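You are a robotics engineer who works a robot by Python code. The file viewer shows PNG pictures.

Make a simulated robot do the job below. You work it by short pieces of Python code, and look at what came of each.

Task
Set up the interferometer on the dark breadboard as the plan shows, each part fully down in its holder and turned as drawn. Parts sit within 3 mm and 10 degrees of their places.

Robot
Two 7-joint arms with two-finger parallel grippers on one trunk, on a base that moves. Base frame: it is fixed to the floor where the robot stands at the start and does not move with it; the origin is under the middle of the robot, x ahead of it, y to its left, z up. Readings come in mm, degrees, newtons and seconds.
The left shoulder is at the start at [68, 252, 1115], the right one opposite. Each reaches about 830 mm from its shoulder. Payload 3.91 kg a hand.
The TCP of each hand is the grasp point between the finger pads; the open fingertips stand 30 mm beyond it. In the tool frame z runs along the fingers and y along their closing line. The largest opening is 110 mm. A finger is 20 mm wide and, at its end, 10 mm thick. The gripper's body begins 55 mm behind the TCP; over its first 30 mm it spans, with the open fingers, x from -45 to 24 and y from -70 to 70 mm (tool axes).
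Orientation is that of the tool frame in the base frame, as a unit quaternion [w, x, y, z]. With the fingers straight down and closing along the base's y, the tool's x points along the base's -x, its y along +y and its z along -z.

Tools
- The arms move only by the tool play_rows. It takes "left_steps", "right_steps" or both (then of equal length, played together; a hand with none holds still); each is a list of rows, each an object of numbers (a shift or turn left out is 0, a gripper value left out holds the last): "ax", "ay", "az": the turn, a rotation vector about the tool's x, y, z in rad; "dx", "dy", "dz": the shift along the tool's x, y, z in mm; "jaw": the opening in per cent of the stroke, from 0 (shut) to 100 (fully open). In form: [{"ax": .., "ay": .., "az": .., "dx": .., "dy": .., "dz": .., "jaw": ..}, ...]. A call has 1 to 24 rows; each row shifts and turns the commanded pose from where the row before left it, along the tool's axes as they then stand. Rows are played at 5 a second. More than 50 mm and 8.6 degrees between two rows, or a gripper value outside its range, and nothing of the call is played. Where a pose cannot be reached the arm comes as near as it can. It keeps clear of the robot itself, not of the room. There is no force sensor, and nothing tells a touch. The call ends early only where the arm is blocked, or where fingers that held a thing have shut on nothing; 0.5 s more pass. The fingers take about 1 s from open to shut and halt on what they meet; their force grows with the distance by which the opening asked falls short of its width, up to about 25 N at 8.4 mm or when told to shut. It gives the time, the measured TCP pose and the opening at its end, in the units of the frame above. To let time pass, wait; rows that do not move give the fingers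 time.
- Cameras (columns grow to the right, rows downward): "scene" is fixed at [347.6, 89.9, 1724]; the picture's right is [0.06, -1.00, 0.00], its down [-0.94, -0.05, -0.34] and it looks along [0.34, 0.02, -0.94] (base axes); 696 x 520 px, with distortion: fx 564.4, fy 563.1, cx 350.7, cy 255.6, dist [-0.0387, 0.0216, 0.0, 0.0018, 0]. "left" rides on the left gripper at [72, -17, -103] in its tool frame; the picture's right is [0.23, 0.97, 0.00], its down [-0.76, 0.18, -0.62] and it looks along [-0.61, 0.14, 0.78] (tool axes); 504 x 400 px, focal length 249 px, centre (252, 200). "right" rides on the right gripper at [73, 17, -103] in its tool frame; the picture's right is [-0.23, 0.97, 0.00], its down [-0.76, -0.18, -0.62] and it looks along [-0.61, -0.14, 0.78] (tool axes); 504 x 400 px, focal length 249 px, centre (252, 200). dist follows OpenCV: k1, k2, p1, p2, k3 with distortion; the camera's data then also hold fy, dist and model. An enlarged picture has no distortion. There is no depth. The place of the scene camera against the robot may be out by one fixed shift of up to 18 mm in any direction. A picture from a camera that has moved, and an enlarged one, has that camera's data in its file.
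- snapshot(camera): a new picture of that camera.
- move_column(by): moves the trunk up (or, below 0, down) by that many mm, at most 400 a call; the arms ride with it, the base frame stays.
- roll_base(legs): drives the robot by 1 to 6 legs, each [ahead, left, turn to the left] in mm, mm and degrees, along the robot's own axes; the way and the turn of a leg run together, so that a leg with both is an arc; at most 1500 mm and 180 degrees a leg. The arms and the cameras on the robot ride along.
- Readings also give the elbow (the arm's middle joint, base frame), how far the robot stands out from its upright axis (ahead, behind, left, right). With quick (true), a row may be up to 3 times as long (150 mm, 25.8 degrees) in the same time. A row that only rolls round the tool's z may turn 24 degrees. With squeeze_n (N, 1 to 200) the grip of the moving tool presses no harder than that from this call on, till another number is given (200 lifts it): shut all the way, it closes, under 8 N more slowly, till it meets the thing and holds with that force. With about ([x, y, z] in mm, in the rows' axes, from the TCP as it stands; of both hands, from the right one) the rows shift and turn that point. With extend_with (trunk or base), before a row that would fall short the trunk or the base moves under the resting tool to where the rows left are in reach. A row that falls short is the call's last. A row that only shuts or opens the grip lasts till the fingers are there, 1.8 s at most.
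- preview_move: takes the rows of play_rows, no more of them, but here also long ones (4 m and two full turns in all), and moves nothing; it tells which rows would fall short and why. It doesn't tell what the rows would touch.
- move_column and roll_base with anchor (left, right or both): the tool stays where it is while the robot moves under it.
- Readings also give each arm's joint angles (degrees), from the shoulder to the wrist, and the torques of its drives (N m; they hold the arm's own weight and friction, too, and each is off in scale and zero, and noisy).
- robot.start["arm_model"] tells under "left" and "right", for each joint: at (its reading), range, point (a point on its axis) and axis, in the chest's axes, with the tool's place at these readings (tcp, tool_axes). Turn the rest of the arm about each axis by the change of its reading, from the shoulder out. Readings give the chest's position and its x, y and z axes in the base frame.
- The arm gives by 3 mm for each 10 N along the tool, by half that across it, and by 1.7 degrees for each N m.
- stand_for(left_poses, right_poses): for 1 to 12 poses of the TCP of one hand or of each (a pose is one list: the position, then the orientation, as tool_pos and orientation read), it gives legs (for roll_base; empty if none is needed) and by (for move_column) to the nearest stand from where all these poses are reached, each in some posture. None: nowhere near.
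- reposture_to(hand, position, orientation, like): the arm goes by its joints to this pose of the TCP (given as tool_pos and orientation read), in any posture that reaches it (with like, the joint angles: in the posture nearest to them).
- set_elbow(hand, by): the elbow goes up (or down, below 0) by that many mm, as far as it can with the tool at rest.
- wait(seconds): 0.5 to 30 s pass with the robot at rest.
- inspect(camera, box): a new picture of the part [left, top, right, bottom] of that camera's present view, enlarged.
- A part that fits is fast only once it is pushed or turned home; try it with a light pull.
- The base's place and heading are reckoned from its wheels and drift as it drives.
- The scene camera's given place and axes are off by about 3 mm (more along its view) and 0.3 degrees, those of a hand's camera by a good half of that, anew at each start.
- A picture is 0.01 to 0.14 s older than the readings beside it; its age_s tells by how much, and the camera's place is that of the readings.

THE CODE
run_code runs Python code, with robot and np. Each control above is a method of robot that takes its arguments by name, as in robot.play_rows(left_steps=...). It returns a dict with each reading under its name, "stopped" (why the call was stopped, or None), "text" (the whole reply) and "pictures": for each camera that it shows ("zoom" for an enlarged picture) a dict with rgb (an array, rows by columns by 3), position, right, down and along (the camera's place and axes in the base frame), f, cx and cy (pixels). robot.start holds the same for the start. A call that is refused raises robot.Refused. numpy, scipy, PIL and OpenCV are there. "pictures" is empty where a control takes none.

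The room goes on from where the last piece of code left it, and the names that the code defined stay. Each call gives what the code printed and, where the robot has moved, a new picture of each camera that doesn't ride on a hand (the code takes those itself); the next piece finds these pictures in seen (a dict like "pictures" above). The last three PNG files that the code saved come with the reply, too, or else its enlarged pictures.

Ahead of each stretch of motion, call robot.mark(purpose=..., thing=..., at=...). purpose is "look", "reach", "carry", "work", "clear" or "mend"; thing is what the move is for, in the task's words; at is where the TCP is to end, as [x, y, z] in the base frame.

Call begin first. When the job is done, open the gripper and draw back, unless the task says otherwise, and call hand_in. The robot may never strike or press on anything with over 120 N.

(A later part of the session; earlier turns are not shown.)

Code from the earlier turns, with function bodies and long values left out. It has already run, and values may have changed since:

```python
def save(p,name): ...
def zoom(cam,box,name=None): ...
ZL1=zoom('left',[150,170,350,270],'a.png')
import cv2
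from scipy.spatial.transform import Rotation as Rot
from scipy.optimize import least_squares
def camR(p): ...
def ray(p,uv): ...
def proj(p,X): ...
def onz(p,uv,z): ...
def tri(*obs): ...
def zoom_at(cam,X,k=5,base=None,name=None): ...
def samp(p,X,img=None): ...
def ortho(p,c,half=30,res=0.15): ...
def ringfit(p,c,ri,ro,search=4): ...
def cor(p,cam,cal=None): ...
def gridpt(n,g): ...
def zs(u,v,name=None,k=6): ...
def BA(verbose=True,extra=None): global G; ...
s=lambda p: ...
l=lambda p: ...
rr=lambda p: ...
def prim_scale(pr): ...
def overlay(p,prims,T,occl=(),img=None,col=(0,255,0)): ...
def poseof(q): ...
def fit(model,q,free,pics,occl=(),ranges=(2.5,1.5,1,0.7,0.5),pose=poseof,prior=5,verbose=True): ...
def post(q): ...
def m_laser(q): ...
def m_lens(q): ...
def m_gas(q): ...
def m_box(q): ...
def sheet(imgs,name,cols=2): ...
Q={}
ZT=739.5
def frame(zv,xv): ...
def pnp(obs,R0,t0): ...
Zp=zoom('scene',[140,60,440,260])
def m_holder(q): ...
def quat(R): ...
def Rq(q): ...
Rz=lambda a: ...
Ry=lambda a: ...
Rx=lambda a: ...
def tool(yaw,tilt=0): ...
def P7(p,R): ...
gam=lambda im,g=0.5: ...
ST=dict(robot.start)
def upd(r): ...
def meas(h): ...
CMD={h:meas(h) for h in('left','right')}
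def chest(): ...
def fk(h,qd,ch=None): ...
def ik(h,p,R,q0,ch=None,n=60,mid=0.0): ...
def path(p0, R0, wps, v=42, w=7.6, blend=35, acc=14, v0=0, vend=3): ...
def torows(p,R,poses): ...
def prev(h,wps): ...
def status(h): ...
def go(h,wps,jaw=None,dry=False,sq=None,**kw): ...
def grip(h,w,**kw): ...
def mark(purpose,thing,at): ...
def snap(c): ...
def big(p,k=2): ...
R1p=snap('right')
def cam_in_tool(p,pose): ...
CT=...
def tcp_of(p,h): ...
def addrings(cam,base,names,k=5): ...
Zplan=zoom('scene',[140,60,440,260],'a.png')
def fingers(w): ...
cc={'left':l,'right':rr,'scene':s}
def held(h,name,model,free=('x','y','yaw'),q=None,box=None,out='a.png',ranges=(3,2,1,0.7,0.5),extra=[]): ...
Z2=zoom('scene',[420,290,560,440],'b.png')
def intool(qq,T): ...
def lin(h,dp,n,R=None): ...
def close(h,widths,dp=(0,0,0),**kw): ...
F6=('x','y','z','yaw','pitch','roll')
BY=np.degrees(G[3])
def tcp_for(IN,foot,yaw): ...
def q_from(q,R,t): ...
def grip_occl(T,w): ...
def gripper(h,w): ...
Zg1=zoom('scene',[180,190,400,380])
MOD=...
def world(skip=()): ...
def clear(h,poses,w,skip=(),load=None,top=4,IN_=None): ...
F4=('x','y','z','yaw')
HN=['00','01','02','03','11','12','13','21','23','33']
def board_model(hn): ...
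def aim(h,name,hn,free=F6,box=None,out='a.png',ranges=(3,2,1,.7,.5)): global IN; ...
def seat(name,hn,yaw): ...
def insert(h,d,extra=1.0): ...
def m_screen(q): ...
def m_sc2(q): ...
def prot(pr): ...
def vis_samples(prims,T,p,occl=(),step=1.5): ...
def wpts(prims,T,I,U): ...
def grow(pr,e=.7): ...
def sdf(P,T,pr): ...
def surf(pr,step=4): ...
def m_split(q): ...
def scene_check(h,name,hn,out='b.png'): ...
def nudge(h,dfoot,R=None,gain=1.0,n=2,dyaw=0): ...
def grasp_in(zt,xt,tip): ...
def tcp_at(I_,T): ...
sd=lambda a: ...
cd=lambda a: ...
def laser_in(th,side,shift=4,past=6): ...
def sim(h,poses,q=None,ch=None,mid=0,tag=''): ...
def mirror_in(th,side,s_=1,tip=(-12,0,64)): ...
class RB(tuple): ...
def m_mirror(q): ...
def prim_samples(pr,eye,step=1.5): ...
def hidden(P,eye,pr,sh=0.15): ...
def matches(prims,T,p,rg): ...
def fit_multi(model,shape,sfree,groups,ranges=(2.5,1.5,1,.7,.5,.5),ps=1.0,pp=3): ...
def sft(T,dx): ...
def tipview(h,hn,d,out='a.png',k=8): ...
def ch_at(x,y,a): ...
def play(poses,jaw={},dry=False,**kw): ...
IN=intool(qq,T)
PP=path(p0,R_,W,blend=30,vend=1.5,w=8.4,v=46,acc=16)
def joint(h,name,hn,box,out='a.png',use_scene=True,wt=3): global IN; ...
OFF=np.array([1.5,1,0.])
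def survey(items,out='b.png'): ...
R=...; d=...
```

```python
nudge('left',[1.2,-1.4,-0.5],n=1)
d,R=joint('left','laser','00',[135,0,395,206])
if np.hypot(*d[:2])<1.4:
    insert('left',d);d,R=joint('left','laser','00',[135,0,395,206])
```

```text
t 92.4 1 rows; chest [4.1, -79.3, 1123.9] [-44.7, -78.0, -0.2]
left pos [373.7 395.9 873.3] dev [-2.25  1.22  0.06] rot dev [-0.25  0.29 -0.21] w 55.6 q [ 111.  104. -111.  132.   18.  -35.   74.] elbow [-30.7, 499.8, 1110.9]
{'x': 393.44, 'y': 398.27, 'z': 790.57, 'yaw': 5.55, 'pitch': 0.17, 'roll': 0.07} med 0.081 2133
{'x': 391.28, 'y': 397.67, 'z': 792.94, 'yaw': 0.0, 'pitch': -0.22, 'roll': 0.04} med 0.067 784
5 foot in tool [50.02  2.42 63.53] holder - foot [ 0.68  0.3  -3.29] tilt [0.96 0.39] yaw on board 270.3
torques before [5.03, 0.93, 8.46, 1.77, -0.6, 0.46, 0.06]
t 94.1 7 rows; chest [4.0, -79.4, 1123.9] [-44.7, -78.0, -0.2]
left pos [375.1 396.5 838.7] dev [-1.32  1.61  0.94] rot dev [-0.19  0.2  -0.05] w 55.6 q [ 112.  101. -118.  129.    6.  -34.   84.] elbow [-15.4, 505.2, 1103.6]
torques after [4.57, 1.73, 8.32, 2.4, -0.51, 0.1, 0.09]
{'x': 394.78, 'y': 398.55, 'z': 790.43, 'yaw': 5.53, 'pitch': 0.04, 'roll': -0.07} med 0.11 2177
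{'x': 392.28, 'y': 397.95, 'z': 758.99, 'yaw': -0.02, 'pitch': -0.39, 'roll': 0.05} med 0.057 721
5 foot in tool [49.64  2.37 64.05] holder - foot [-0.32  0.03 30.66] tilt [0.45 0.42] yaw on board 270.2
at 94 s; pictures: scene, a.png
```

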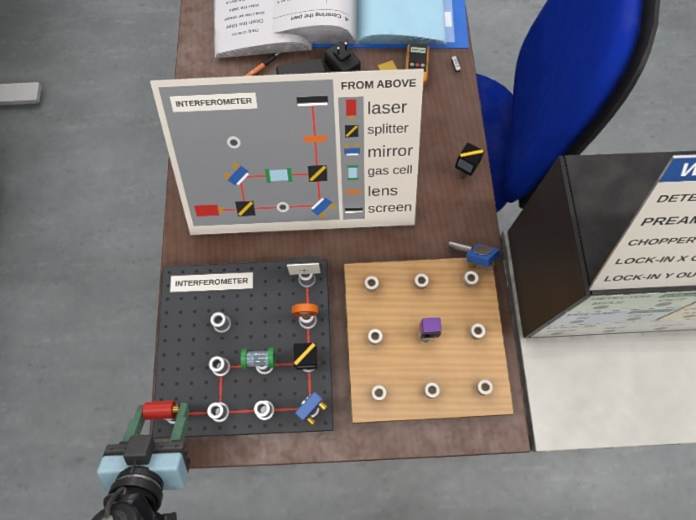

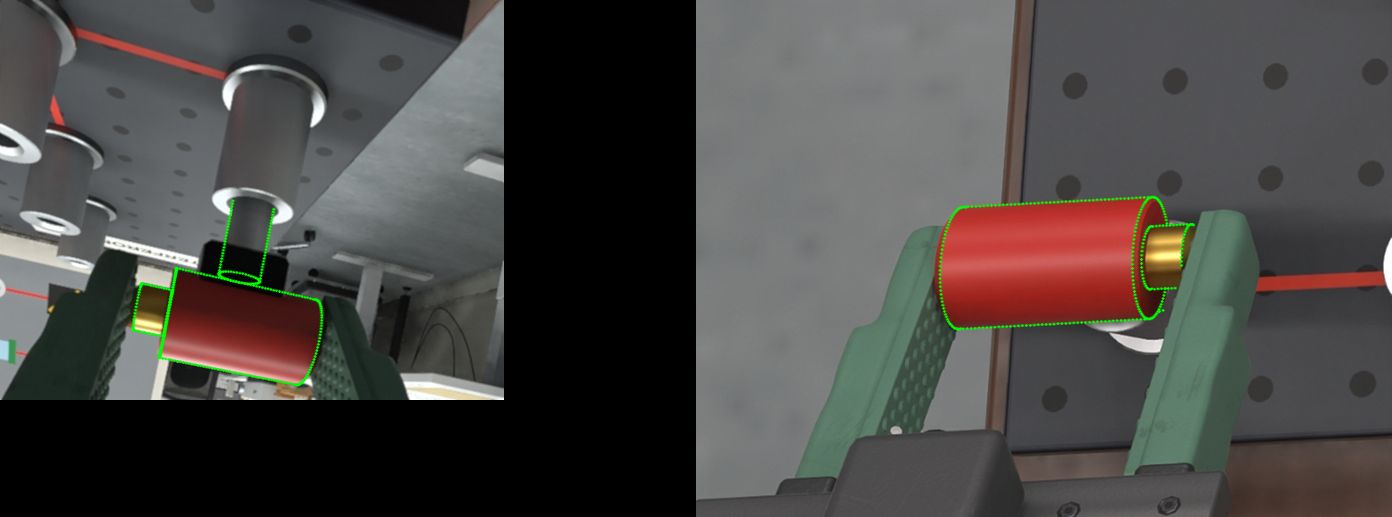

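```python
seat('laser','00',-90)
for n in('m1','m2'): Q[n]['ox']=-4.8
Zm2c=zs(474,255,None,9)
Q['m2']=fit(m_mirror,Q['m2'],['x','y','yaw','pitch','roll'],[s(Zm2c)],prior=2);TM2=poseof(Q['m2']);print(TM2)
print('box right corner',onz(rr(R1p),(52,130),ZT),'trolley',onz(rr(R1p),(108,15),ZT))
from scipy.spatial import ConvexHull
q=Q['m2'];th=np.linspace(0,2*np.pi,48,endpoint=False)
pts=np.concatenate([np.c_[6.35*np.cos(th),6.35*np.sin(th),0*th]]+[np.c_[0*th+q['ox']-9-12.2,sg*q['ky']+5.3*np.cos(th),q['h']+sg*q['kz']+5.3*np.sin(th)] for sg in(-1,1)])
print('lowest now',[(pts[i*48:(i+1)*48]@TM2[0].T+TM2[1])[:,2].min() for i in range(3)])
o=least_squares(lambda x:[(pts[i*48:(i+1)*48]@(np.r_[1,x[:2]]/np.linalg.norm(np.r_[1,x[:2]]))).min()-x[2] for i in range(3)],[0,0,0]);UP=np.r_[1,o.x[:2]];UP/=np.linalg.norm(UP);H0=-o.x[2];print('rest normal',UP,H0)
def rest(head,hd,z0=ZT):
    F=frame(UP,[0,0,1]);R=Rz(hd)@F.T;t=np.r_[head,0]-R@[0,0,67];t[2]=z0+H0;return R,t
q=Q['s2'];c2=np.array([q['x'],q['y'],q['z']+67.1])
for tl in(0,8,12): R2=tool(q['yaw'],tl);g2=c2-9*R2[:,2];print(tl,clear('left',[(g2,R2),(g2-60*R2[:,2],R2),(g2-110*R2[:,2],R2)],74))
hd2=np.degrees(np.arctan2(TM2[0][1,2],TM2[0][0,2]));print('top heading',hd2)
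for tl in(0,10,20):
  for zm in(22,26):
    Rp=tool(hd2,tl);c=TM2[1]+TM2[0]@[0,0,zm];gp=c-21*Rp[:,2];print(tl,zm,clear('left',[(gp,Rp),(gp-40*Rp[:,2],Rp)],34),clear('left',[(gp,Rp)],18,top=2))
```

```text
{'x': 720.8, 'y': -60.84, 'yaw': 0.44, 'pitch': 0.53, 'roll': 0.26} med 0.131 356
(array([[ 0.67, -0.65, -0.36],
       [ 0.13,  0.58, -0.8 ],
       [ 0.73,  0.49,  0.47]]), array([720.8 , -60.84, 744.38]))
box right corner [ 594.99 -555.51  739.5 ] trolley [ 403.   -581.79  739.5 ]
lowest now [np.float64(738.801391969093), np.float64(754.0049656840511), np.float64(753.2692182630524)]
rest normal [0.91 0.29 0.29] 6.061316652991758
0 [('s2', (19.5, 0)), ('plan', (30.0, 2)), ('table', (47.0, 0)), ('white', (48.6, 0))]
8 [('plan', (16.8, 2)), ('s2', (19.5, 0)), ('table', (45.8, 0)), ('white', (49.8, 0))]
12 [('plan', (11.9, 1)), ('s2', (19.5, 0)), ('table', (45.4, 0)), ('white', (50.0, 0))]
top heading -114.16588473174238
0 22 [('tray', (-6.3, 0)), ('m2', (1.5, 0)), ('table', (6.3, 0)), ('box', (16.9, 1))] [('tray', (0.2, 0)), ('m2', (1.3, 0))]
0 26 [('tray', (-5.8, 0)), ('m2', (-0.8, 0)), ('table', (8.2, 0)), ('box', (13.5, 0))] [('tray', (-1.5, 0)), ('m2', (-1.3, 0))]
10 22 [('tray', (-6.2, 0)), ('table', (4.7, 0)), ('m2', (5.2, 0)), ('t22', (21.9, 0))] [('tray', (-0.5, 0)), ('m2', (2.7, 0))]
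10 26 [('tray', (-5.2, 0)), ('m2', (1.6, 0)), ('table', (6.6, 0)), ('t22', (18.8, 0))] [('tray', (-2.3, 0)), ('m2', (1.5, 0))]
20 22 [('tray', (-5.1, 0)), ('table', (3.4, 0)), ('m2', (8.8, 0)), ('t22', (24.8, 0))] [('tray', (-1.0, 0)), ('m2', (2.7, 0))]
20 26 [('tray', (-5.0, 0)), ('m2', (4.9, 0)), ('table', (5.3, 0)), ('t22', (21.9, 0))] [('tray', (-1.8, 0)), ('m2', (2.7, 0))]
at 94 s; pictures: 371_zoom.png
```

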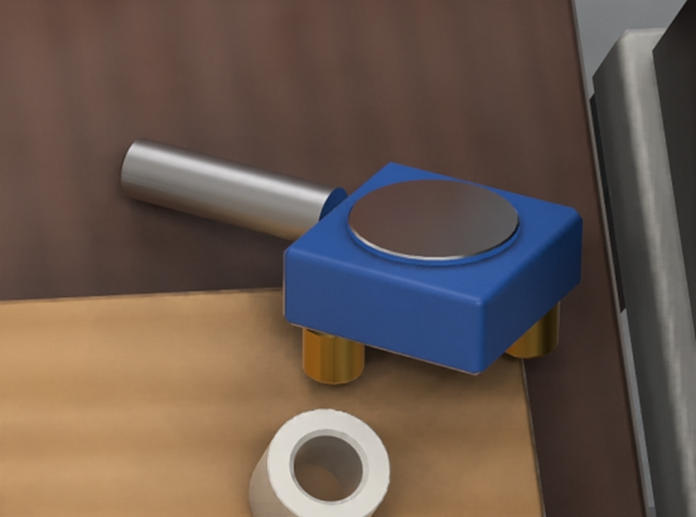

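```python
print('tray far edge',onz(s(Zm2c),(0,300),753.5),onz(s(Zm2c),(280,289),753.5),np.array([421.5,-164.5,0])+Rz(5.9)@[277,60,0])
def postgrasp(T,tl,ro,zm,past=7):
    hd=np.degrees(np.arctan2(T[0][1,2],T[0][0,2]));Rp=Rot.from_rotvec(T[0][:,2]*np.radians(ro)).as_matrix()@tool(hd,tl);return T[1]+T[0]@[0,0,zm]-(30-past)*Rp[:,2],Rp
for tl in(15,25):
  for ro in(-10,-20,-30):
    for zm in(20,26):
        gp,Rp=postgrasp(TM2,tl,ro,zm);print(tl,ro,zm,Rp[:,2],clear('left',[(gp,Rp),(gp-40*Rp[:,2],Rp)],26,skip=['s2'],top=5))
```

```text
tray far edge [688.75 -32.72 753.5 ] [694.04 -89.11 753.5 ] [690.87 -76.34   0.  ]
15 -10 20 [-0.26 -0.16 -0.95] [('tray', (-1.1, 0)), ('table', (1.6, 0)), ('m2', (6.7, 0)), ('plan', (15.6, 0)), ('t22', (29.8, 0))]
15 -10 26 [-0.26 -0.16 -0.95] [('tray', (0.1, 0)), ('m2', (4.0, 0)), ('table', (4.4, 0)), ('plan', (19.2, 0)), ('t22', (25.8, 0))]
15 -20 20 [-0.4  -0.07 -0.91] [('plan', (-2.3, 0)), ('table', (-1.7, 0)), ('tray', (2.1, 0)), ('m2', (6.7, 0)), ('box', (28.6, 0))]
15 -20 26 [-0.4  -0.07 -0.91] [('plan', (-2.3, 1)), ('table', (1.2, 0)), ('tray', (3.5, 0)), ('m2', (6.4, 0)), ('box', (23.4, 0))]
15 -30 20 [-0.52  0.02 -0.85] [('table', (-4.6, 0)), ('plan', (-2.8, 0)), ('tray', (5.3, 0)), ('m2', (6.7, 0)), ('box', (23.5, 0))]
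15 -30 26 [-0.52  0.02 -0.85] [('plan', (-2.9, 0)), ('table', (-1.7, 0)), ('tray', (6.3, 0)), ('m2', (6.7, 0)), ('box', (18.3, 0))]
25 -10 20 [-0.33 -0.31 -0.89] [('tray', (-0.5, 0)), ('table', (0.4, 0)), ('plan', (2.5, 0)), ('m2', (6.7, 0)), ('t22', (29.5, 0))]
25 -10 26 [-0.33 -0.31 -0.89] [('tray', (-0.3, 0)), ('table', (3.2, 0)), ('plan', (6.0, 0)), ('m2', (6.7, 0)), ('t22', (25.6, 0))]
25 -20 20 [-0.47 -0.22 -0.85] [('plan', (-2.9, 1)), ('table', (-2.8, 0)), ('tray', (2.5, 0)), ('m2', (6.7, 0)), ('t22', (30.9, 0))]
25 -20 26 [-0.47 -0.22 -0.85] [('plan', (-3.0, 0)), ('table', (0.0, 0)), ('tray', (2.9, 0)), ('m2', (6.7, 0)), ('t22', (26.8, 0))]
25 -30 20 [-0.6  -0.12 -0.79] [('table', (-5.6, 0)), ('plan', (-3.0, 0)), ('tray', (6.2, 0)), ('m2', (6.7, 0)), ('t22', (32.8, 0))]
25 -30 26 [-0.6  -0.12 -0.79] [('plan', (-3.0, 0)), ('table', (-2.7, 0)), ('tray', (6.6, 0)), ('m2', (6.7, 0)), ('t22', (28.6, 0))]
at 94 s; pictures: none, as the robot has not moved
```

```python
_world=world
def world(skip=()):
    return [(n,T,('b',(139.5,134.5,7),(139.5,134.5,7))) if n=='tray' else (n,T,pr) for n,T,pr in _world(skip)]
def postgrasp(T,tl,ro,zm,past=5):
    hd=np.degrees(np.arctan2(T[0][1,2],T[0][0,2]));Rp=Rot.from_rotvec(T[0][:,2]*np.radians(ro)).as_matrix()@tool(hd+180,-tl);return T[1]+T[0]@[0,0,zm]-(30-past)*Rp[:,2],Rp
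for tl in(20,28):
  for ro in(-12,-18,-24):
    for zm in(24,29):
        gp,Rp=postgrasp(TM2,tl,ro,zm);print(tl,ro,zm,Rp[:,2],clear('left',[(gp,Rp),(gp-15*Rp[:,2]+[0,0,15],Rp)],25,skip=['s2'],top=6))
```

```text
20 -12 24 [-0.32 -0.22 -0.92] [('tray', (1.1, 0)), ('table', (4.1, 0)), ('m2', (6.2, 0)), ('box', (7.9, 0)), ('plan', (25.8, 0)), ('t22', (28.2, 0))]
20 -12 29 [-0.32 -0.22 -0.92] [('tray', (1.6, 0)), ('box', (4.1, 0)), ('m2', (4.3, 0)), ('table', (6.5, 0)), ('t22', (25.1, 0)), ('plan', (30.1, 0))]
20 -18 24 [-0.41 -0.17 -0.9 ] [('box', (0.3, 0)), ('table', (2.2, 0)), ('tray', (3.1, 0)), ('m2', (6.2, 0)), ('plan', (15.7, 0)), ('t22', (29.0, 0))]
20 -18 29 [-0.41 -0.17 -0.9 ] [('box', (-3.5, 0)), ('tray', (3.8, 0)), ('table', (4.5, 0)), ('m2', (4.6, 0)), ('plan', (20.4, 0)), ('t22', (25.8, 0))]
20 -24 24 [-0.49 -0.11 -0.86] [('box', (-3.2, 0)), ('table', (0.3, 0)), ('tray', (5.3, 0)), ('m2', (6.2, 0)), ('plan', (16.5, 0)), ('t22', (30.0, 0))]
20 -24 29 [-0.49 -0.11 -0.86] [('box', (-7.0, 0)), ('table', (2.7, 0)), ('m2', (5.0, 0)), ('tray', (6.1, 0)), ('plan', (21.1, 0)), ('t22', (26.8, 0))]
28 -12 24 [-0.38 -0.33 -0.86] [('plan', (-1.2, 0)), ('tray', (0.6, 0)), ('table', (3.1, 0)), ('m2', (6.2, 0)), ('box', (24.3, 0)), ('t22', (28.3, 0))]
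28 -12 29 [-0.38 -0.33 -0.86] [('tray', (0.7, 0)), ('plan', (1.7, 0)), ('table', (5.5, 0)), ('m2', (6.1, 0)), ('box', (20.5, 0)), ('t22', (25.2, 0))]
28 -18 24 [-0.46 -0.28 -0.84] [('plan', (-2.9, 1)), ('table', (1.2, 0)), ('tray', (2.5, 0)), ('m2', (6.2, 0)), ('box', (17.5, 0)), ('t22', (29.2, 0))]
28 -18 29 [-0.46 -0.28 -0.84] [('plan', (-3.0, 1)), ('tray', (2.5, 0)), ('table', (3.6, 0)), ('m2', (6.2, 0)), ('box', (13.1, 0)), ('t22', (26.1, 0))]
28 -24 24 [-0.55 -0.22 -0.81] [('plan', (-2.9, 1)), ('table', (-0.5, 0)), ('tray', (4.6, 0)), ('m2', (6.2, 0)), ('box', (15.1, 0)), ('t22', (30.3, 0))]
28 -24 29 [-0.55 -0.22 -0.81] [('plan', (-2.7, 1)), ('table', (1.8, 0)), ('tray', (4.7, 0)), ('m2', (6.2, 0)), ('box', (10.9, 0)), ('t22', (27.1, 0))]
at 94 s; pictures: none, as the robot has not moved
```

```python
def postgrasp(T,tl,ro,zm,past=5):
    hd=np.degrees(np.arctan2(T[0][1,2],T[0][0,2]));Rp=Rot.from_rotvec(T[0][:,2]*np.radians(ro)).as_matrix()@tool(hd,tl);return T[1]+T[0]@[0,0,zm]-(30-past)*Rp[:,2],Rp
for tl,ro,zm in((10,-12,24),(10,-12,20),(12,-12,25),(8,-14,22)):
    gp,Rp=postgrasp(TM2,tl,ro,zm,6);print(tl,ro,zm,Rp[:,2],clear('left',[(gp,Rp),(gp+[0,0,30],Rp)],24,skip=['s2'],top=6))
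gp,Rp=postgrasp(TM2,10,-12,24,6);IP=(Rp.T@TM2[0],Rp.T@(TM2[1]-gp))
IM=mirror_in(36,-1,s_=-1,tip=(-9,0,58));bm2=tcp_for(IM,gridpt('11',G)-[0,0,31.2],BY+225)
Qs=Q['s2'];seat('s2','01',0);print('place',clear('left',[bm2],58,skip=['m2'],top=5));Q['s2']=Qs
out=[]
for hx,hy in((725,-40),(725,-60),(740,-50),(718,-20),(718,10),(712,50)):
  for hd in(-120,-140,-160,-180,-200):
    Tr=rest([hx,hy],hd);a1=tcp_at(IP,Tr);a2=tcp_at(IM,Tr)
    c1=clear('left',[a1],30,skip=['s2','table'],load='m2',IN_=IP,top=2);c2_=clear('left',[a2,(a2[0]-40*a2[1][:,2],a2[1])],62,skip=['s2','m2','table'],top=2)
    out.append((min(c1[0][1][0],c2_[0][1][0]),hx,hy,hd,c1,c2_))
for o in sorted(out,key=lambda o:-o[0])[:8]: print(o)
```

```text
10 -12 24 [-0.25 -0.07 -0.97] [('tray', (0.5, 0)), ('m2', (4.5, 0)), ('table', (4.6, 0)), ('plan', (21.2, 0)), ('box', (22.0, 0)), ('t22', (28.3, 0))]
10 -12 20 [-0.25 -0.07 -0.97] [('tray', (-0.7, 0)), ('table', (2.7, 0)), ('m2', (5.7, 0)), ('plan', (18.8, 0)), ('box', (25.5, 0)), ('t22', (31.0, 0))]
12 -12 25 [-0.26 -0.1  -0.96] [('tray', (0.6, 0)), ('m2', (4.4, 0)), ('table', (4.8, 0)), ('plan', (19.0, 0)), ('box', (24.1, 0)), ('t22', (27.6, 0))]
8 -14 22 [-0.26 -0.02 -0.97] [('tray', (0.4, 0)), ('table', (3.3, 0)), ('m2', (5.4, 1)), ('plan', (18.8, 0)), ('box', (19.7, 1)), ('t22', (29.9, 0))]
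place [('s2', (3.2, 0)), ('gas', (5.7, 0)), ('m1', (12.7, 0)), ('11', (26.7, 0)), ('laser', (32.6, 0))]
(3.7, 725, -60, -180, [('tray', (5.0, 0)), ('plan', (13.2, 0))], [('tray', (3.7, 0)), ('t22', (9.4, 0))])
(0.2, 740, -50, -200, [('plan', (0.2, 0)), ('tray', (17.9, 0))], [('tray', (5.5, 0)), ('t22', (5.7, 0))])
(-0.8, 725, -40, -180, [('plan', (-0.8, 0)), ('tray', (7.1, 0))], [('t22', (4.4, 0)), ('tray', (5.3, 0))])
(-1.3, 725, -60, -200, [('tray', (2.0, 0)), ('plan', (12.9, 0))], [('tray', (-1.3, 0)), ('t22', (6.3, 0))])
(-1.3, 712, 50, -120, [('plan', (-0.5, 0)), ('tray', (9.9, 0))], [('box', (-1.3, 1)), ('tray', (5.7, 0))])
(-1.6, 740, -50, -180, [('plan', (-1.6, 0)), ('tray', (20.9, 0))], [('t22', (5.5, 0)), ('tray', (16.1, 0))])
(-2.3, 718, -20, -200, [('plan', (-2.3, 0)), ('tray', (-0.6, 0))], [('tray', (-1.3, 0)), ('purple', (7.2, 1))])
(-2.4, 725, -40, -200, [('plan', (-2.4, 0)), ('tray', (4.0, 0))], [('tray', (-1.3, 0)), ('t22', (13.8, 0))])
at 94 s; pictures: none, as the robot has not moved
```

```python
Qs=Q['s2'];seat('s2','01',0)
for th in(28,34,40):
    IM=mirror_in(th,-1,s_=-1,tip=(-8,0,66));bm2=tcp_for(IM,gridpt('11',G)-[0,0,31.2],BY+225);print('place',th,clear('left',[bm2],56,skip=['m2'],top=4))
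Q['s2']=Qs
IM=mirror_in(32,-1,s_=-1,tip=(-8,0,66));bm2=tcp_for(IM,gridpt('11',G)-[0,0,31.2],BY+225)
out=[]
for hx in(735,755,775):
 for hy in(-58,-72):
  for hd in(-170,-182,-195):
    Tr=rest([hx,hy],hd);a1=tcp_at(IP,Tr);a2=tcp_at(IM,Tr)
    c1=clear('left',[a1],30,skip=['s2','table'],load='m2',IN_=IP,top=2);c2_=clear('left',[a2,(a2[0]+[0,0,40],a2[1])],62,skip=['s2','m2','table'],top=3)
    out.append((min(c1[0][1][0],c2_[0][1][0]),hx,hy,hd,c1,c2_))
for hx,hy,hd,z0 in((612,280,150,753.5),(615,285,170,753.5),(612,290,200,753.5),(600,385,186,753.5),(595,85,130,753.5),(598,-60,215,753.5),(610,35,186,753.5),(625,36,180,753.5)):
    Tr=rest([hx,hy],hd,z0);a1=tcp_at(IP,Tr);a2=tcp_at(IM,Tr)
    c1=clear('left',[a1],30,skip=['s2','tray','board'],load='m2',IN_=IP,top=2);c2_=clear('left',[a2,(a2[0]+[0,0,40],a2[1])],62,skip=['s2','m2'],top=3);print(hx,hy,hd,c1,c2_)
for o in sorted(out,key=lambda o:-o[0])[:6]: print(o)
```

```text
place 28 [('s2', (11.2, 0)), ('gas', (13.5, 0)), ('11', (33.9, 0)), ('laser', (36.1, 0))]
place 34 [('s2', (8.0, 0)), ('gas', (10.6, 0)), ('m1', (24.9, 0)), ('11', (33.1, 0))]
place 40 [('s2', (4.7, 0)), ('gas', (7.4, 0)), ('m1', (8.3, 0)), ('11', (32.4, 0))]
612 280 150 [('screen', (-3.0, 0)), ('table', (14.1, 0))] [('gas', (-5.6, 0)), ('board', (0.2, 0)), ('12', (6.3, 0))]
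615 285 170 [('screen', (-2.1, 0)), ('table', (14.1, 0))] [('gas', (-9.2, 0)), ('board', (0.2, 0)), ('lens', (1.4, 0))]
612 290 200 [('screen', (5.3, 0)), ('table', (14.1, 0))] [('s1', (-5.6, 0)), ('lens', (-5.5, 0)), ('board', (0.2, 0))]
600 385 186 [('table', (14.1, 0)), ('21', (25.5, 0))] [('21', (-2.3, 0)), ('board', (0.2, 0)), ('table', (14.2, 0))]
595 85 130 [('t20', (-8.0, 0)), ('table', (14.1, 0))] [('lens', (-5.8, 0)), ('s1', (-4.8, 0)), ('t10', (-4.5, 0))]
598 -60 215 [('t21', (0.5, 0)), ('purple', (1.0, 0))] [('box', (-5.2, 0)), ('purple', (-2.2, 0)), ('tray', (0.2, 0))]
610 35 186 [('t20', (6.0, 0)), ('t21', (7.9, 0))] [('purple', (-14.4, 0)), ('tray', (0.2, 0)), ('t21', (13.2, 0))]
625 36 180 [('t20', (6.3, 0)), ('t21', (8.6, 0))] [('purple', (-8.7, 0)), ('tray', (0.2, 0)), ('t21', (2.6, 0))]
(6.7, 775, -72, -195, [('plan', (8.0, 0)), ('box', (29.9, 0))], [('t22', (6.7, 0)), ('tray', (18.4, 0)), ('plan', (27.8, 0))])
(4.0, 755, -72, -182, [('plan', (4.0, 0)), ('box', (27.9, 0))], [('t22', (8.6, 0)), ('box', (14.1, 0)), ('tray', (18.4, 0))])
(3.9, 735, -72, -182, [('plan', (5.3, 0)), ('tray', (13.2, 0))], [('tray', (3.9, 0)), ('t22', (9.1, 0)), ('box', (16.4, 1))])
(3.5, 775, -72, -182, [('plan', (3.5, 0)), ('box', (30.8, 0))], [('box', (11.8, 0)), ('tray', (18.4, 0)), ('t22', (20.2, 0))])
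(1.6, 735, -58, -182, [('plan', (1.6, 0)), ('tray', (14.7, 0))], [('tray', (4.8, 0)), ('t22', (5.9, 0)), ('t21', (29.5, 0))])
(1.1, 755, -72, -195, [('plan', (12.7, 0)), ('box', (25.3, 0))], [('t22', (1.1, 0)), ('tray', (12.1, 0)), ('box', (30.9, 0))])
at 94 s; pictures: none, as the robot has not moved
```

```python
ey=Rz(5.9)@[0,1,0]
for th in(22,30):
  IM=mirror_in(th,-1,s_=-1,tip=(-7,0,62));bm2=tcp_for(IM,gridpt('11',G)-[0,0,31.2],BY+225)
  for D in(135,155,176,200):
    Tr=(TM2[0],TM2[1]+D*ey);a1=tcp_at(IP,Tr);a2=tcp_at(IM,Tr)
    print(th,D,clear('left',[a1],24,skip=['s2','table','tray'],load='m2',IN_=IP,top=3),clear('left',[a2,(a2[0]+[0,0,40],a2[1])],58,skip=['s2','m2'],top=5))
IM=mirror_in(28,-1,s_=-1,tip=(-7,0,62));bm2=tcp_for(IM,gridpt('11',G)-[0,0,31.2],BY+225);Tr=(TM2[0],TM2[1]+165*ey);a1=tcp_at(IP,Tr);a2=tcp_at(IM,Tr)
R2=tool(Q['s2']['yaw'],0);g2=c2-9*R2[:,2]
p0,R_=CMD['left'];pre=(np.array([420,250,940.]),tool(-20,0));q1=sim('left',path(p0,R_,[(p0+[-15,0,60],R_),pre]))
for B in[(185,-265,0),(170,-230,-5),(150,-240,-8)]:
    ch=ch_at(*B);print('== base',B,'shoulder',(ch[0]@[20,252,0]+ch[1]).round());st=(Rz(B[2])@(pre[0]-[-45,-78,0])+[B[0],B[1],0],Rz(B[2])@pre[1]);print(st[0])
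    qa=sim('left',path(*st,[(g2+[0,0,90],R2),(g2,R2)]),q1,ch,tag='s2')
    qa=sim('left',path(g2,R2,[(g2+[0,0,110],R2),([650,-20,960],R2),([399,323,950],tool(5.7)),([399,323,835],tool(5.7))]),qa,ch,tag='01')
    qa=sim('left',path([399,323,835],tool(5.7),[([399,323,920],tool(5.7)),(gp+[-20,0,130],Rp),(gp,Rp),a1,(a1[0]+[0,0,50],Rp),(a2[0]+[0,0,40],a2[1]),a2]),qa,ch,tag='m2')
    qa=sim('left',path(*a2,[(a2[0]+[0,0,140],a2[1]),([560,220,970],tool(-30,0)),(bm2[0]+[0,0,100],bm2[1]),bm2]),qa,ch,tag='11')
```

```text
22 135 [('plan', (4.1, 0)), ('t21', (12.2, 0)), ('t20', (31.7, 0))] [('box', (-27.3, 1)), ('table', (4.9, 0)), ('tray', (5.2, 0)), ('t22', (14.5, 0)), ('t21', (25.9, 0))]
22 155 [('plan', (4.1, 0)), ('t21', (18.5, 0)), ('t20', (19.3, 0))] [('box', (-7.3, 1)), ('table', (4.9, 0)), ('tray', (5.2, 0)), ('t20', (15.1, 0)), ('t22', (21.1, 0))]
22 176 [('plan', (4.0, 0)), ('t20', (8.4, 0)), ('screen', (22.3, 0))] [('table', (4.9, 0)), ('tray', (5.2, 0)), ('t20', (7.3, 0)), ('box', (13.7, 1)), ('t21', (24.9, 0))]
22 200 [('plan', (3.8, 0)), ('screen', (8.3, 0)), ('t20', (10.1, 0))] [('table', (4.9, 0)), ('tray', (5.2, 0)), ('t20', (12.5, 0)), ('t21', (15.7, 0)), ('box', (37.7, 1))]
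30 135 [('plan', (4.1, 0)), ('t21', (12.2, 0)), ('t20', (31.7, 0))] [('box', (-15.5, 0)), ('tray', (5.9, 0)), ('table', (6.0, 0)), ('t22', (27.7, 0)), ('t21', (28.5, 0))]
30 155 [('plan', (4.1, 0)), ('t21', (18.5, 0)), ('t20', (19.3, 0))] [('box', (4.5, 0)), ('tray', (5.9, 0)), ('table', (6.0, 0)), ('t20', (16.4, 0)), ('t22', (33.7, 0))]
30 176 [('plan', (4.0, 0)), ('t20', (8.4, 0)), ('screen', (22.3, 0))] [('tray', (5.9, 0)), ('table', (6.0, 0)), ('t20', (8.3, 0)), ('box', (25.5, 0)), ('t21', (35.4, 0))]
30 200 [('plan', (3.8, 0)), ('screen', (8.3, 0)), ('t20', (10.1, 0))] [('tray', (5.9, 0)), ('table', (6.0, 0)), ('t20', (12.8, 0)), ('t21', (28.1, 0)), ('box', (49.5, 0))]
 13 rows maxerr 0.1@0 end [114.  64. -82. 113.  90. -95.  28.] min [ 105.   64. -116.  113.    8.  -95.   28.] max [114. 107. -81. 136.  90. -34.  82.] elbow [ 194.  459. 1105.] wrist [ 420.  250. 1130.]
== base (185, -265, 0) shoulder [ 253.  -13. 1115.]
[650.  63. 940.]
s2 12 rows maxerr 0.1@7 end [108.  10. -86.  35.  82. -82.  -4.] min [108.  10. -86.  35.  82. -95.  -4.] max [115.  63. -82. 112.  90. -82.  29.] elbow [ 580.   15. 1053.] wrist [ 868.  -88. 1006.]
01 25 rows maxerr 0.1@24 end [ 112.  121. -103.  119.   84.  -72.    5.] min [ 108.   10. -103.   36.   83.  -97.   -3.] max [116. 124. -79. 132.  94. -72.  34.] elbow [ 109.  289. 1125.] wrist [ 399.  323. 1025.]
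m2 38 rows maxerr 0.1@0 end [ 109.   35. -109.   98.   63. -105.  -72.] min [ 103.   33. -109.   79.   63. -107.  -89.] max [114. 123. -87. 128. 100. -73.   5.] elbow [ 536.  156. 1059.] wrist [676. -90. 936.]
11 36 rows maxerr 0.1@35 end [ 127.  120. -115.  129.   48.  -67.   70.] min [ 110.   36. -115.   99.   48. -115.  -75.] max [129. 122. -91. 132.  93. -67.  70.] elbow [ 113.  289. 1081.] wrist [ 413.  256. 1015.]
== base (170, -230, -5) shoulder [ 260.   15. 1115.]
[661.82  56.22 940.  ]
s2 12 rows maxerr 0.1@0 end [107.  13. -86.  37.  82. -82.  -0.] min [107.  13. -86.  37.  82. -95.  -0.] max [115.  63. -82. 112.  90. -82.  29.] elbow [ 588.   33. 1053.] wrist [ 868.  -88. 1006.]
01 25 rows maxerr 0.1@24 end [ 114.  127. -106.  125.   81.  -73.    9.] min [ 108.   14. -106.   38.   81.  -97.    0.] max [116. 130. -79. 136.  95. -73.  40.] elbow [ 106.  312. 1121.] wrist [ 399.  323. 1025.]
m2 38 rows maxerr 0.1@0 end [ 110.   36. -109.   98.   65. -106.  -69.] min [ 103.   35. -109.   80.   65. -108.  -84.] max [115. 130. -88. 133. 101. -74.   9.] elbow [ 554.  164. 1060.] wrist [676. -90. 936.]
11 36 rows maxerr 0.1@35 end [ 133.  128. -119.  135.   45.  -73.   71.] min [ 110.   37. -119.   99.   45. -115.  -71.] max [134. 128. -94. 138.  93. -73.  71.] elbow [ 112.  309. 1057.] wrist [ 413.  256. 1015.]
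== base (150, -240, -8) shoulder [ 252.    0. 1115.]
[656.12  20.09 940.  ]
s2 12 rows maxerr 0.1@7 end [108.  16. -86.  33.  83. -82.  -4.] min [108.  16. -86.  33.  83. -95.  -4.] max [115.  63. -82. 112.  90. -82.  28.] elbow [ 581.   15. 1054.] wrist [ 868.  -88. 1006.]
01 25 rows maxerr 0.1@24 end [ 116.  129. -106.  122.   82.  -73.    7.] min [ 108.   16. -106.   34.   82.  -97.   -3.] max [116. 132. -79. 133.  95. -73.  36.] elbow [ 105.  300. 1117.] wrist [ 399.  323. 1025.]
m2 38 rows maxerr 0.1@0 end [ 110.   41. -109.   97.   64. -104.  -71.] min [ 103.   39. -109.   79.   64. -107.  -88.] max [115. 131. -89. 130. 101. -75.   7.] elbow [ 543.  158. 1063.] wrist [676. -90. 936.]
11 36 rows maxerr 0.1@35 end [ 135.  130. -118.  132.   46.  -74.   68.] min [ 110.   41. -118.   98.   46. -115.  -73.] max [135. 131. -94. 135.  92. -74.  68.] elbow [ 108.  294. 1048.] wrist [ 413.  256. 1015.]
at 94 s; pictures: none, as the robot has not moved
```

```python
p=s(Zplan);cor4=[(637,411),(120,432),(24,74),(658,49)]
def card(x):
    R=Rz(x[2])@Ry(x[3]);o=np.array([x[0],x[1],x[6]]);return np.array([o,o+R@[0,x[4],0],o+R@[0,x[4],x[5]],o+R@[0,0,x[5]]]),R,o
ringP=tri((s(Zp),(333,369)),(l(ZL1),(212,192)))[0];legP=tri((s(Zp),(497,376)),(l(ZL1),(27,154)))[0]
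o=least_squares(lambda x:np.r_[(proj(p,card(x)[0])-cor4).ravel(),[(P-card(x)[2])@card(x)[1][:,0]*2 for P in(ringP,legP)]],[766,4,6,22,425,320,ZT]);print(o.x,o.fun,card(o.x)[0]);CARD=o.x
def world(skip=()):
    out=[]
    for n,T,pr in _world(skip):
        if n=='tray': pr=('b',(139.5,134.5,7),(139.5,134.5,7))
        if n=='plan': T=(card(CARD)[1],card(CARD)[2]);pr=('b',(3,CARD[4]/2,CARD[5]/2),(3,CARD[4]/2,CARD[5]/2))
        out.append((n,T,pr))
    return out
CR=CT['left'][1].T;CAMB=('b',CT['left'][0]-CR[:,2]*15,(13,13,15),CR)
T_=(tool(-30),np.array([481.5,-59,830.5]));T2=(tool(5.67),np.array([564,189.7,837]))
sheet([overlay(s(Z2),[CAMB],T_),overlay(s(Zg1),[CAMB],T2)],'a.png')
```

```text
[758.62   4.65   5.66  29.84 419.89 302.   743.28] [-0.63 -0.79  0.1   0.73 -0.05  0.15  0.48 -0.11 -1.49  1.49] [[ 758.62    4.65  743.28]
 [ 717.18  422.49  743.28]
 [ 866.71  437.32 1005.26]
 [ 908.15   19.48 1005.26]]
at 94 s; pictures: a.png
```

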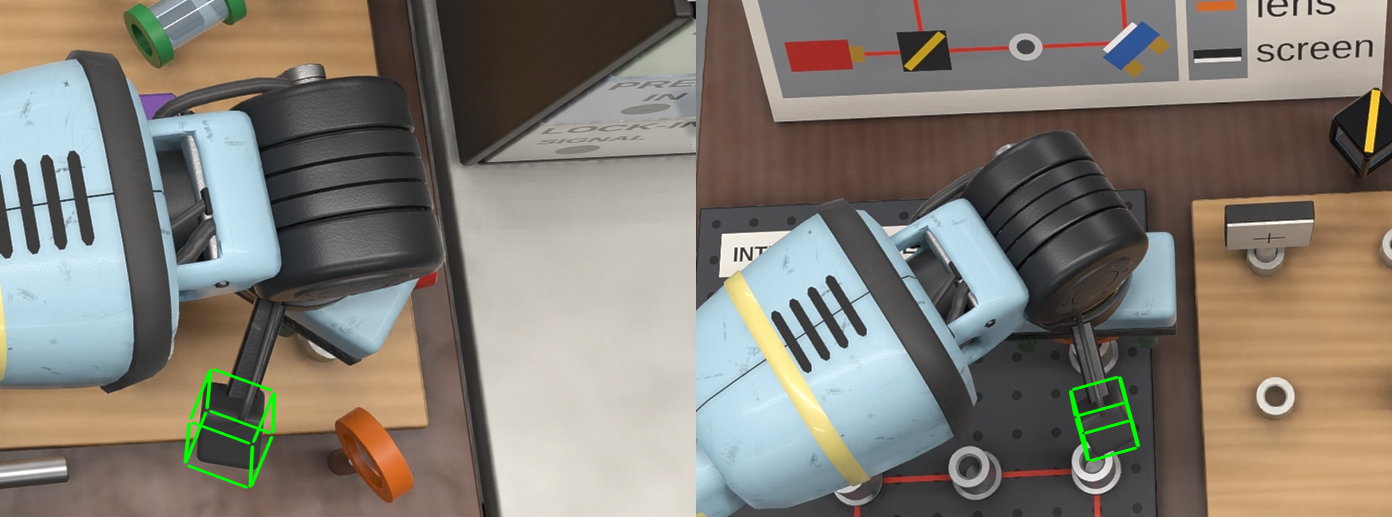

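```python
for tl,ro,zm in((10,-12,24),(10,-15,25),(8,-16,25)):
    gp,Rp=postgrasp(TM2,tl,ro,zm,5.5);print(tl,ro,zm,clear('left',[(gp,Rp),(gp+[0,0,30],Rp),(gp+165*ey,Rp)],24,skip=['s2'],top=6))
print(clear('left',[(g2,R2),(g2+[0,0,60],R2),(g2+[0,0,110],R2)],74))
play({'left':lin('left',[0,0,-1.0],1)})
mark('clear','laser',pre[0])
close('left',[64,74])
p0,R_=CMD['left'];pre=(np.array([425,235,940.]),tool(-20,0))
PP=path(p0,R_,[(p0+[-15,0,62],R_),pre],blend=30);c=clear('left',PP,74);print(c);assert c[0][1][0]>6
play({'left':PP})
survey([('laser','00')],'a.png')
```

```text
10 -12 24 [('tray', (1.0, 2)), ('m2', (4.6, 0)), ('table', (5.1, 0)), ('plan', (6.6, 2)), ('box', (22.1, 0)), ('t20', (25.8, 2))]
10 -15 25 [('tray', (2.3, 2)), ('plan', (3.6, 2)), ('m2', (4.5, 0)), ('table', (4.6, 0)), ('box', (19.6, 1)), ('t20', (25.7, 2))]
8 -16 25 [('tray', (2.4, 2)), ('m2', (4.0, 0)), ('plan', (4.2, 2)), ('table', (4.6, 0)), ('box', (16.1, 1)), ('t20', (25.7, 2))]
[('s2', (19.5, 0)), ('plan', (31.7, 1)), ('table', (47.0, 0)), ('white', (48.6, 0))]
t 94.4 1 rows; chest [3.9, -79.4, 1123.9] [-44.6, -78.0, -0.2]
left pos [375.  396.5 838.6] dev [-1.42  1.61  1.84] rot dev [-0.04  0.15 -0.1 ] w 55.6 q [ 112.  101. -118.  129.    6.  -34.   84.] elbow [-15.4, 505.2, 1103.6]
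t 95.4 None
left pos [374.4 396.8 836.7] dev [-2.02  1.91 -0.06] rot dev [-0.03  0.05 -0.1 ] w 74.4 q [ 112.  101. -118.  129.    6.  -34.   84.] elbow [-15.4, 505.2, 1103.6]
[('laser', (10.4, 0)), ('01', (31.6, 0)), ('00', (35.7, 0)), ('m1', (59.5, 9))]
t 98.3 13 rows; chest [5.0, -79.4, 1123.2] [-44.7, -78.0, -0.2]
left pos [423.4 234.4 940.6] dev [-1.6 -0.6  0.6] rot dev [0.25 0.07 0.08] w 74.4 q [116.  62. -84. 113.  90. -94.  31.] elbow [204.2, 451.6, 1108.7]
laser 00 dz 1.9 yaw -1.3 | dxy [1.48 0.74]
at 98 s; pictures: scene, a.png
```

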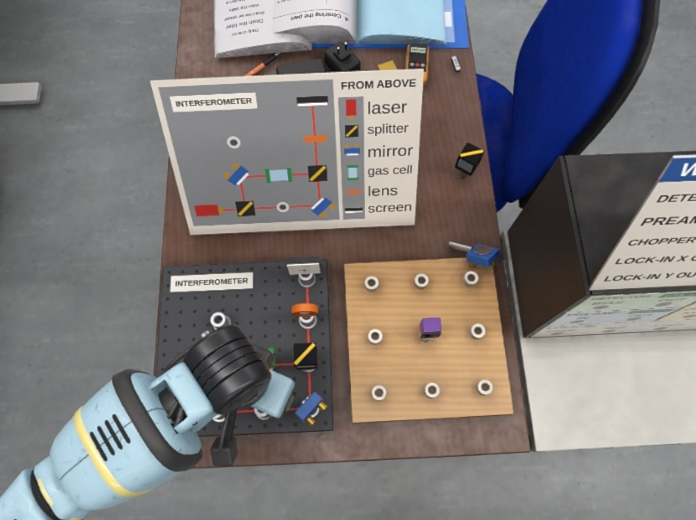

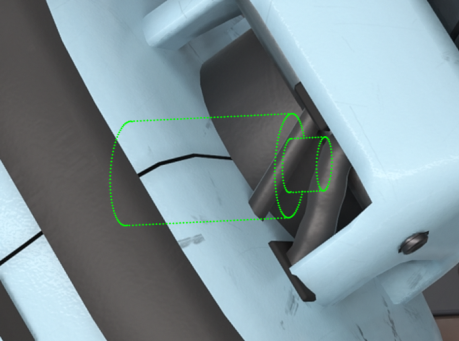

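```python
mark('reach','splitter',g2)
r=robot.roll_base(legs=[[218,-164,-4]]);upd(r);print(r['text'])
L3=snap('left');R3=snap('right');sheet([big(L3)],'a.png');sheet([big(R3)],'b.png')
```

```text
t: 104.2
left_tool_pos: [563.4, 115.0, 940.6]
left_orientation: [0.0, 0.196, 0.981, 0.001]
left_gripper_width: 74.4
left_joint angles: [116.4, 62.3, -84.1, 112.8, 90.3, -94.0, 30.7]
left_joint torques: [14.94, 0.21, 9.33, 0.03, 0.0, 0.07, 0.02]
left_elbow: [353.4, 342.1, 1107.5]
right_tool_pos: [370.7, -620.4, 999.0]
right_orientation: [0.0, -0.516, 0.857, 0.0]
right_gripper_width: 110.0
right_joint angles: [111.2, 97.8, -67.0, 133.4, 101.5, -100.6, -28.0]
right_joint torques: [4.63, 1.72, 6.88, -0.95, -0.1, -0.03, -0.01]
right_elbow: [104.7, -765.9, 1126.6]
trunk travel left (down, up): [-378.0, 137.0]
robot x, y, heading: [80.8, -174.4, -2.8]
stands out: [520.0, 299.0, 602.0, 655.0]
chest position: [131.9, -179.1, 1122.4]
chest axes: [[0.8756, -0.0428, -0.4812], [0.0488, 0.9988, 0.0], [0.4807, -0.0235, 0.8766]]
stopped in leg 1: the robot was blocked (the scanner: something stands in the base's way); the commanded pose is now the measured one
at 104 s; pictures: scene, a.png, b.png
```

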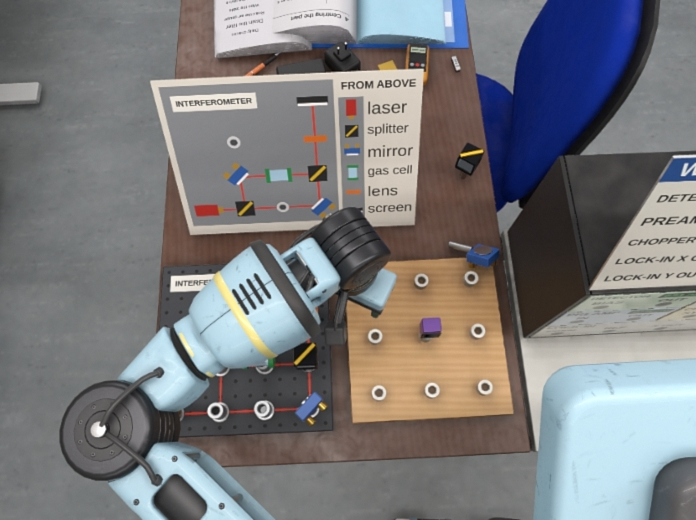

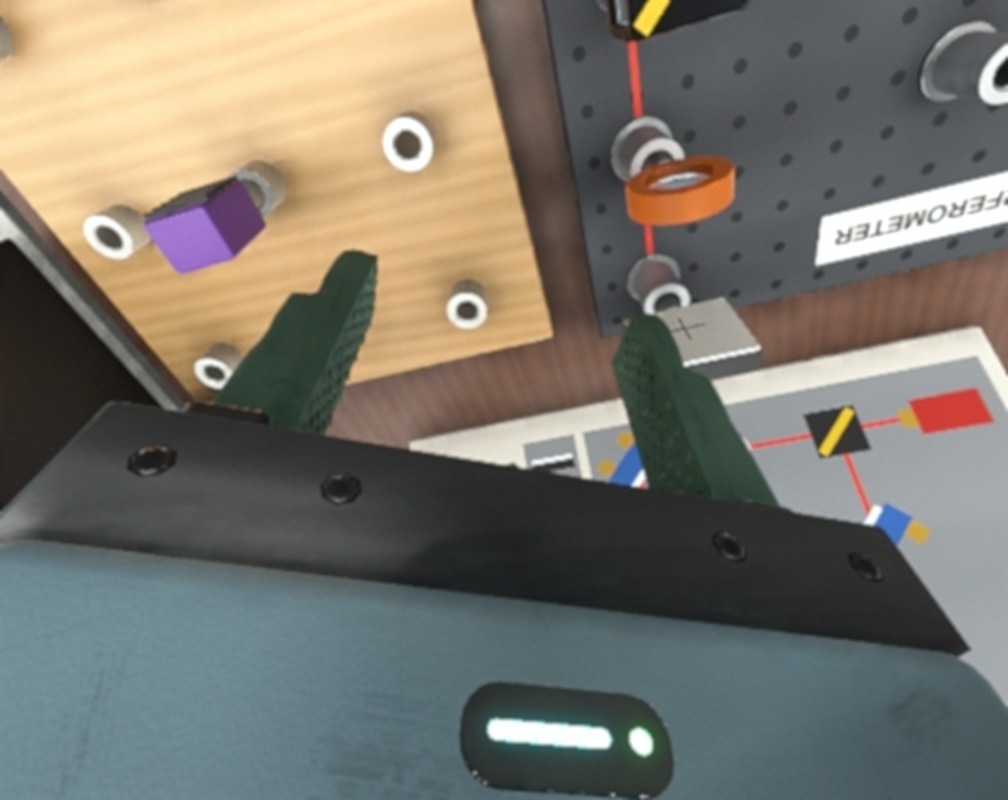

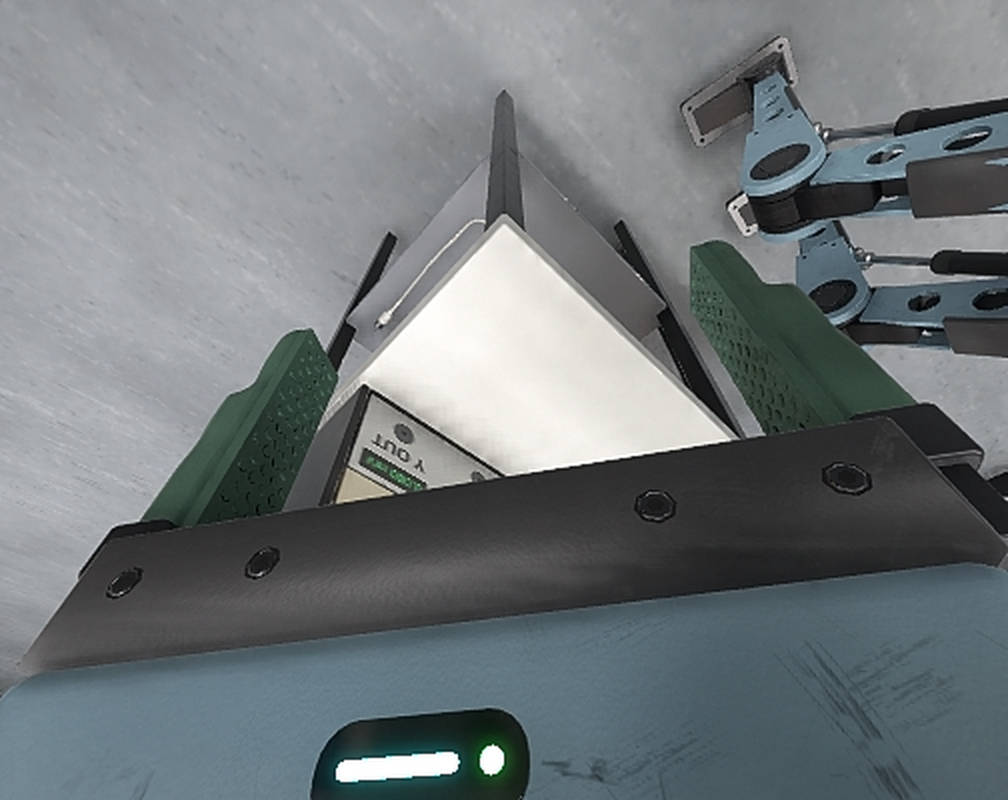

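```python
CMD['left']=meas('left');CMD['right']=meas('right')
R2=tool(Q['s2']['yaw'],4);g2=c2-9*R2[:,2]
ch=ch_at(78,-174,-27);print((ch[0]@[20,252,0]+ch[1]).round());sim('left',[CMD['left']]+path(*CMD['left'],[(g2+[0,0,90],R2),(g2,R2)]),None,ch)
mark('reach','splitter',g2)
r=robot.roll_base(legs=[[-4,0,-24.5]],anchor='left');upd(r);print(r['text'])
CMD['left']=meas('left');CMD['right']=meas('right')
```

```text
[ 253.   20. 1115.]
 16 rows maxerr 0.1@1 end [107.  37. -86.  41.  86. -77.   2.] min [107.  37. -86.  41.  86. -91.   2.] max [115. 105. -84. 130.  92. -77.  31.] elbow [ 581.   50. 1058.] wrist [ 855.  -81. 1006.]
t: 108.2
left_tool_pos: [565.2, 112.1, 939.8]
left_orientation: [0.001, 0.201, 0.98, 0.002]
left_gripper_width: 74.4
left_joint angles: [115.2, 106.0, -83.6, 130.1, 92.5, -91.7, 28.9]
left_joint torques: [3.3, 0.95, 8.29, 0.12, 0.0, 0.07, -0.01]
left_elbow: [352.8, 334.2, 1119.1]
right_tool_pos: [153.0, -699.8, 999.0]
right_orientation: [-0.001, -0.319, 0.948, 0.0]
right_gripper_width: 110.0
right_joint angles: [111.3, 97.8, -67.0, 133.4, 101.6, -100.7, -28.0]
right_joint torques: [4.62, 1.24, 7.29, -0.94, -0.08, -0.07, -0.02]
right_elbow: [-147.8, -720.5, 1126.5]
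trunk travel left (down, up): [-377.0, 137.0]
robot x, y, heading: [76.1, -180.2, -28.0]
stands out: [379.0, 299.0, 645.0, 655.0]
chest position: [122.3, -200.2, 1122.3]
chest axes: [[0.7757, -0.4074, -0.4819], [0.465, 0.8853, 0.0], [0.4266, -0.2241, 0.8762]]
at 108 s; pictures: scene
```

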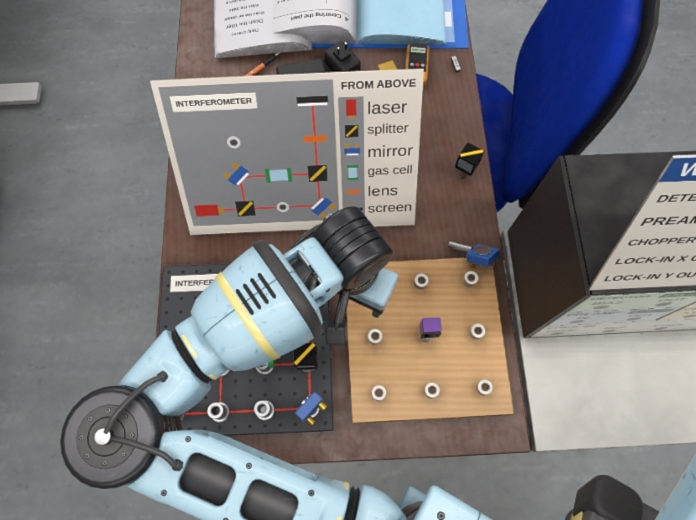

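```python
def localize(h='left',hn='23'):
    base=cc[h](snap(h));T=tcp_of(snap(h),h);oc2=grip_occl(T,ST[h+'_gripper_width'])+[(poseof(Q[n]),grow(pr,3)) for n in MOD for pr in MOD[n](Q[n])];pics=[]
    for n in HN:
        X=gridpt(n,G)+OFF;u,v=proj(base,X)[0]
        if 5<u<500 and 0<v<230: pics.append({**cc[h](zoom_at(h,X,4,base)),'occl':oc2})
    c=gridpt(hn,G)+OFF;b=fit(board_model(hn),dict(x=c[0],y=c[1],z=c[2],yaw=BY),['x','y','yaw'],pics,ranges=(7,5,3,2,1,.7,.5),prior=10)
    sheet([overlay(p,board_model(hn)(b),poseof(b),oc2) for p in pics],'a.png',3)
    return poseof(b)[1]-gridpt(hn,G),b['yaw']-BY,T[0]-meas(h)[0]
o,dy,e=localize();print(o,dy,e)
```

```text
{'x': 565.48, 'y': 188.52, 'yaw': 5.18} med 0.171 344
[ 2.02 -0.39  0.  ] -0.4948926627660475 [0.17 0.6  0.59]
at 108 s; pictures: a.png
```

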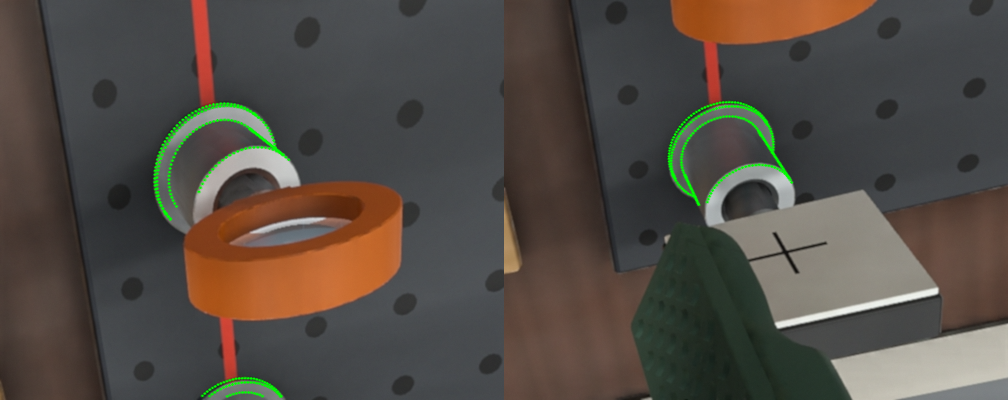

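```python
p0,R_=CMD['left'];off=np.array([-0.3,-2.5,0])
PP=path(p0,R_,[([770,-70,935],R2),(g2+off+[0,0,105],R2),(g2+off-58*R2[:,2],R2)],blend=40,acc=10,vend=1.5)
c=clear('left',PP,74);print(c);assert c[0][1][0]>15;sim('left',PP)
play({'left':PP})
qq,T,Z=held('left','s2',m_split,free=F4,q={**Q['s2'],'x':Q['s2']['x']+off[0],'y':Q['s2']['y']+off[1]},ranges=(4,3,2,1,.7,.5))
```

```text
[('s2', (23.4, 14)), ('box', (26.3, 8)), ('plan', (28.8, 14)), ('sign', (58.3, 7))]
 15 rows maxerr 0.1@13 end [112.  42. -85.  49.  85. -83.   6.] min [112.  42. -85.  49.  85. -92.   6.] max [116. 105. -83. 130.  92. -83.  32.] elbow [ 583.   69. 1082.] wrist [ 852.  -82. 1064.]
t 111.5 15 rows; chest [122.3, -200.2, 1122.0] [76.1, -180.2, -28.0]
left pos [862.7 -86.7 874.7] dev [-0.59  1.43  0.36] rot dev [-0.15  0.01  0.12] w 74.4 q [111.  42. -84.  50.  85. -83.   6.] elbow [584.7, 70.2, 1083.2]
{'x': 867.25, 'y': -90.64, 'z': 739.94, 'yaw': -29.49} med 0.078 361
tcp [862.61 -88.11 873.29] dev [-0.67  0.02 -1.05] rot dev [-0.15  0.09  0.18]
head in tool [-0.63  0.23 66.84] foot in tool [  4.02   0.43 133.39]
at 111 s; pictures: scene, a.png
```

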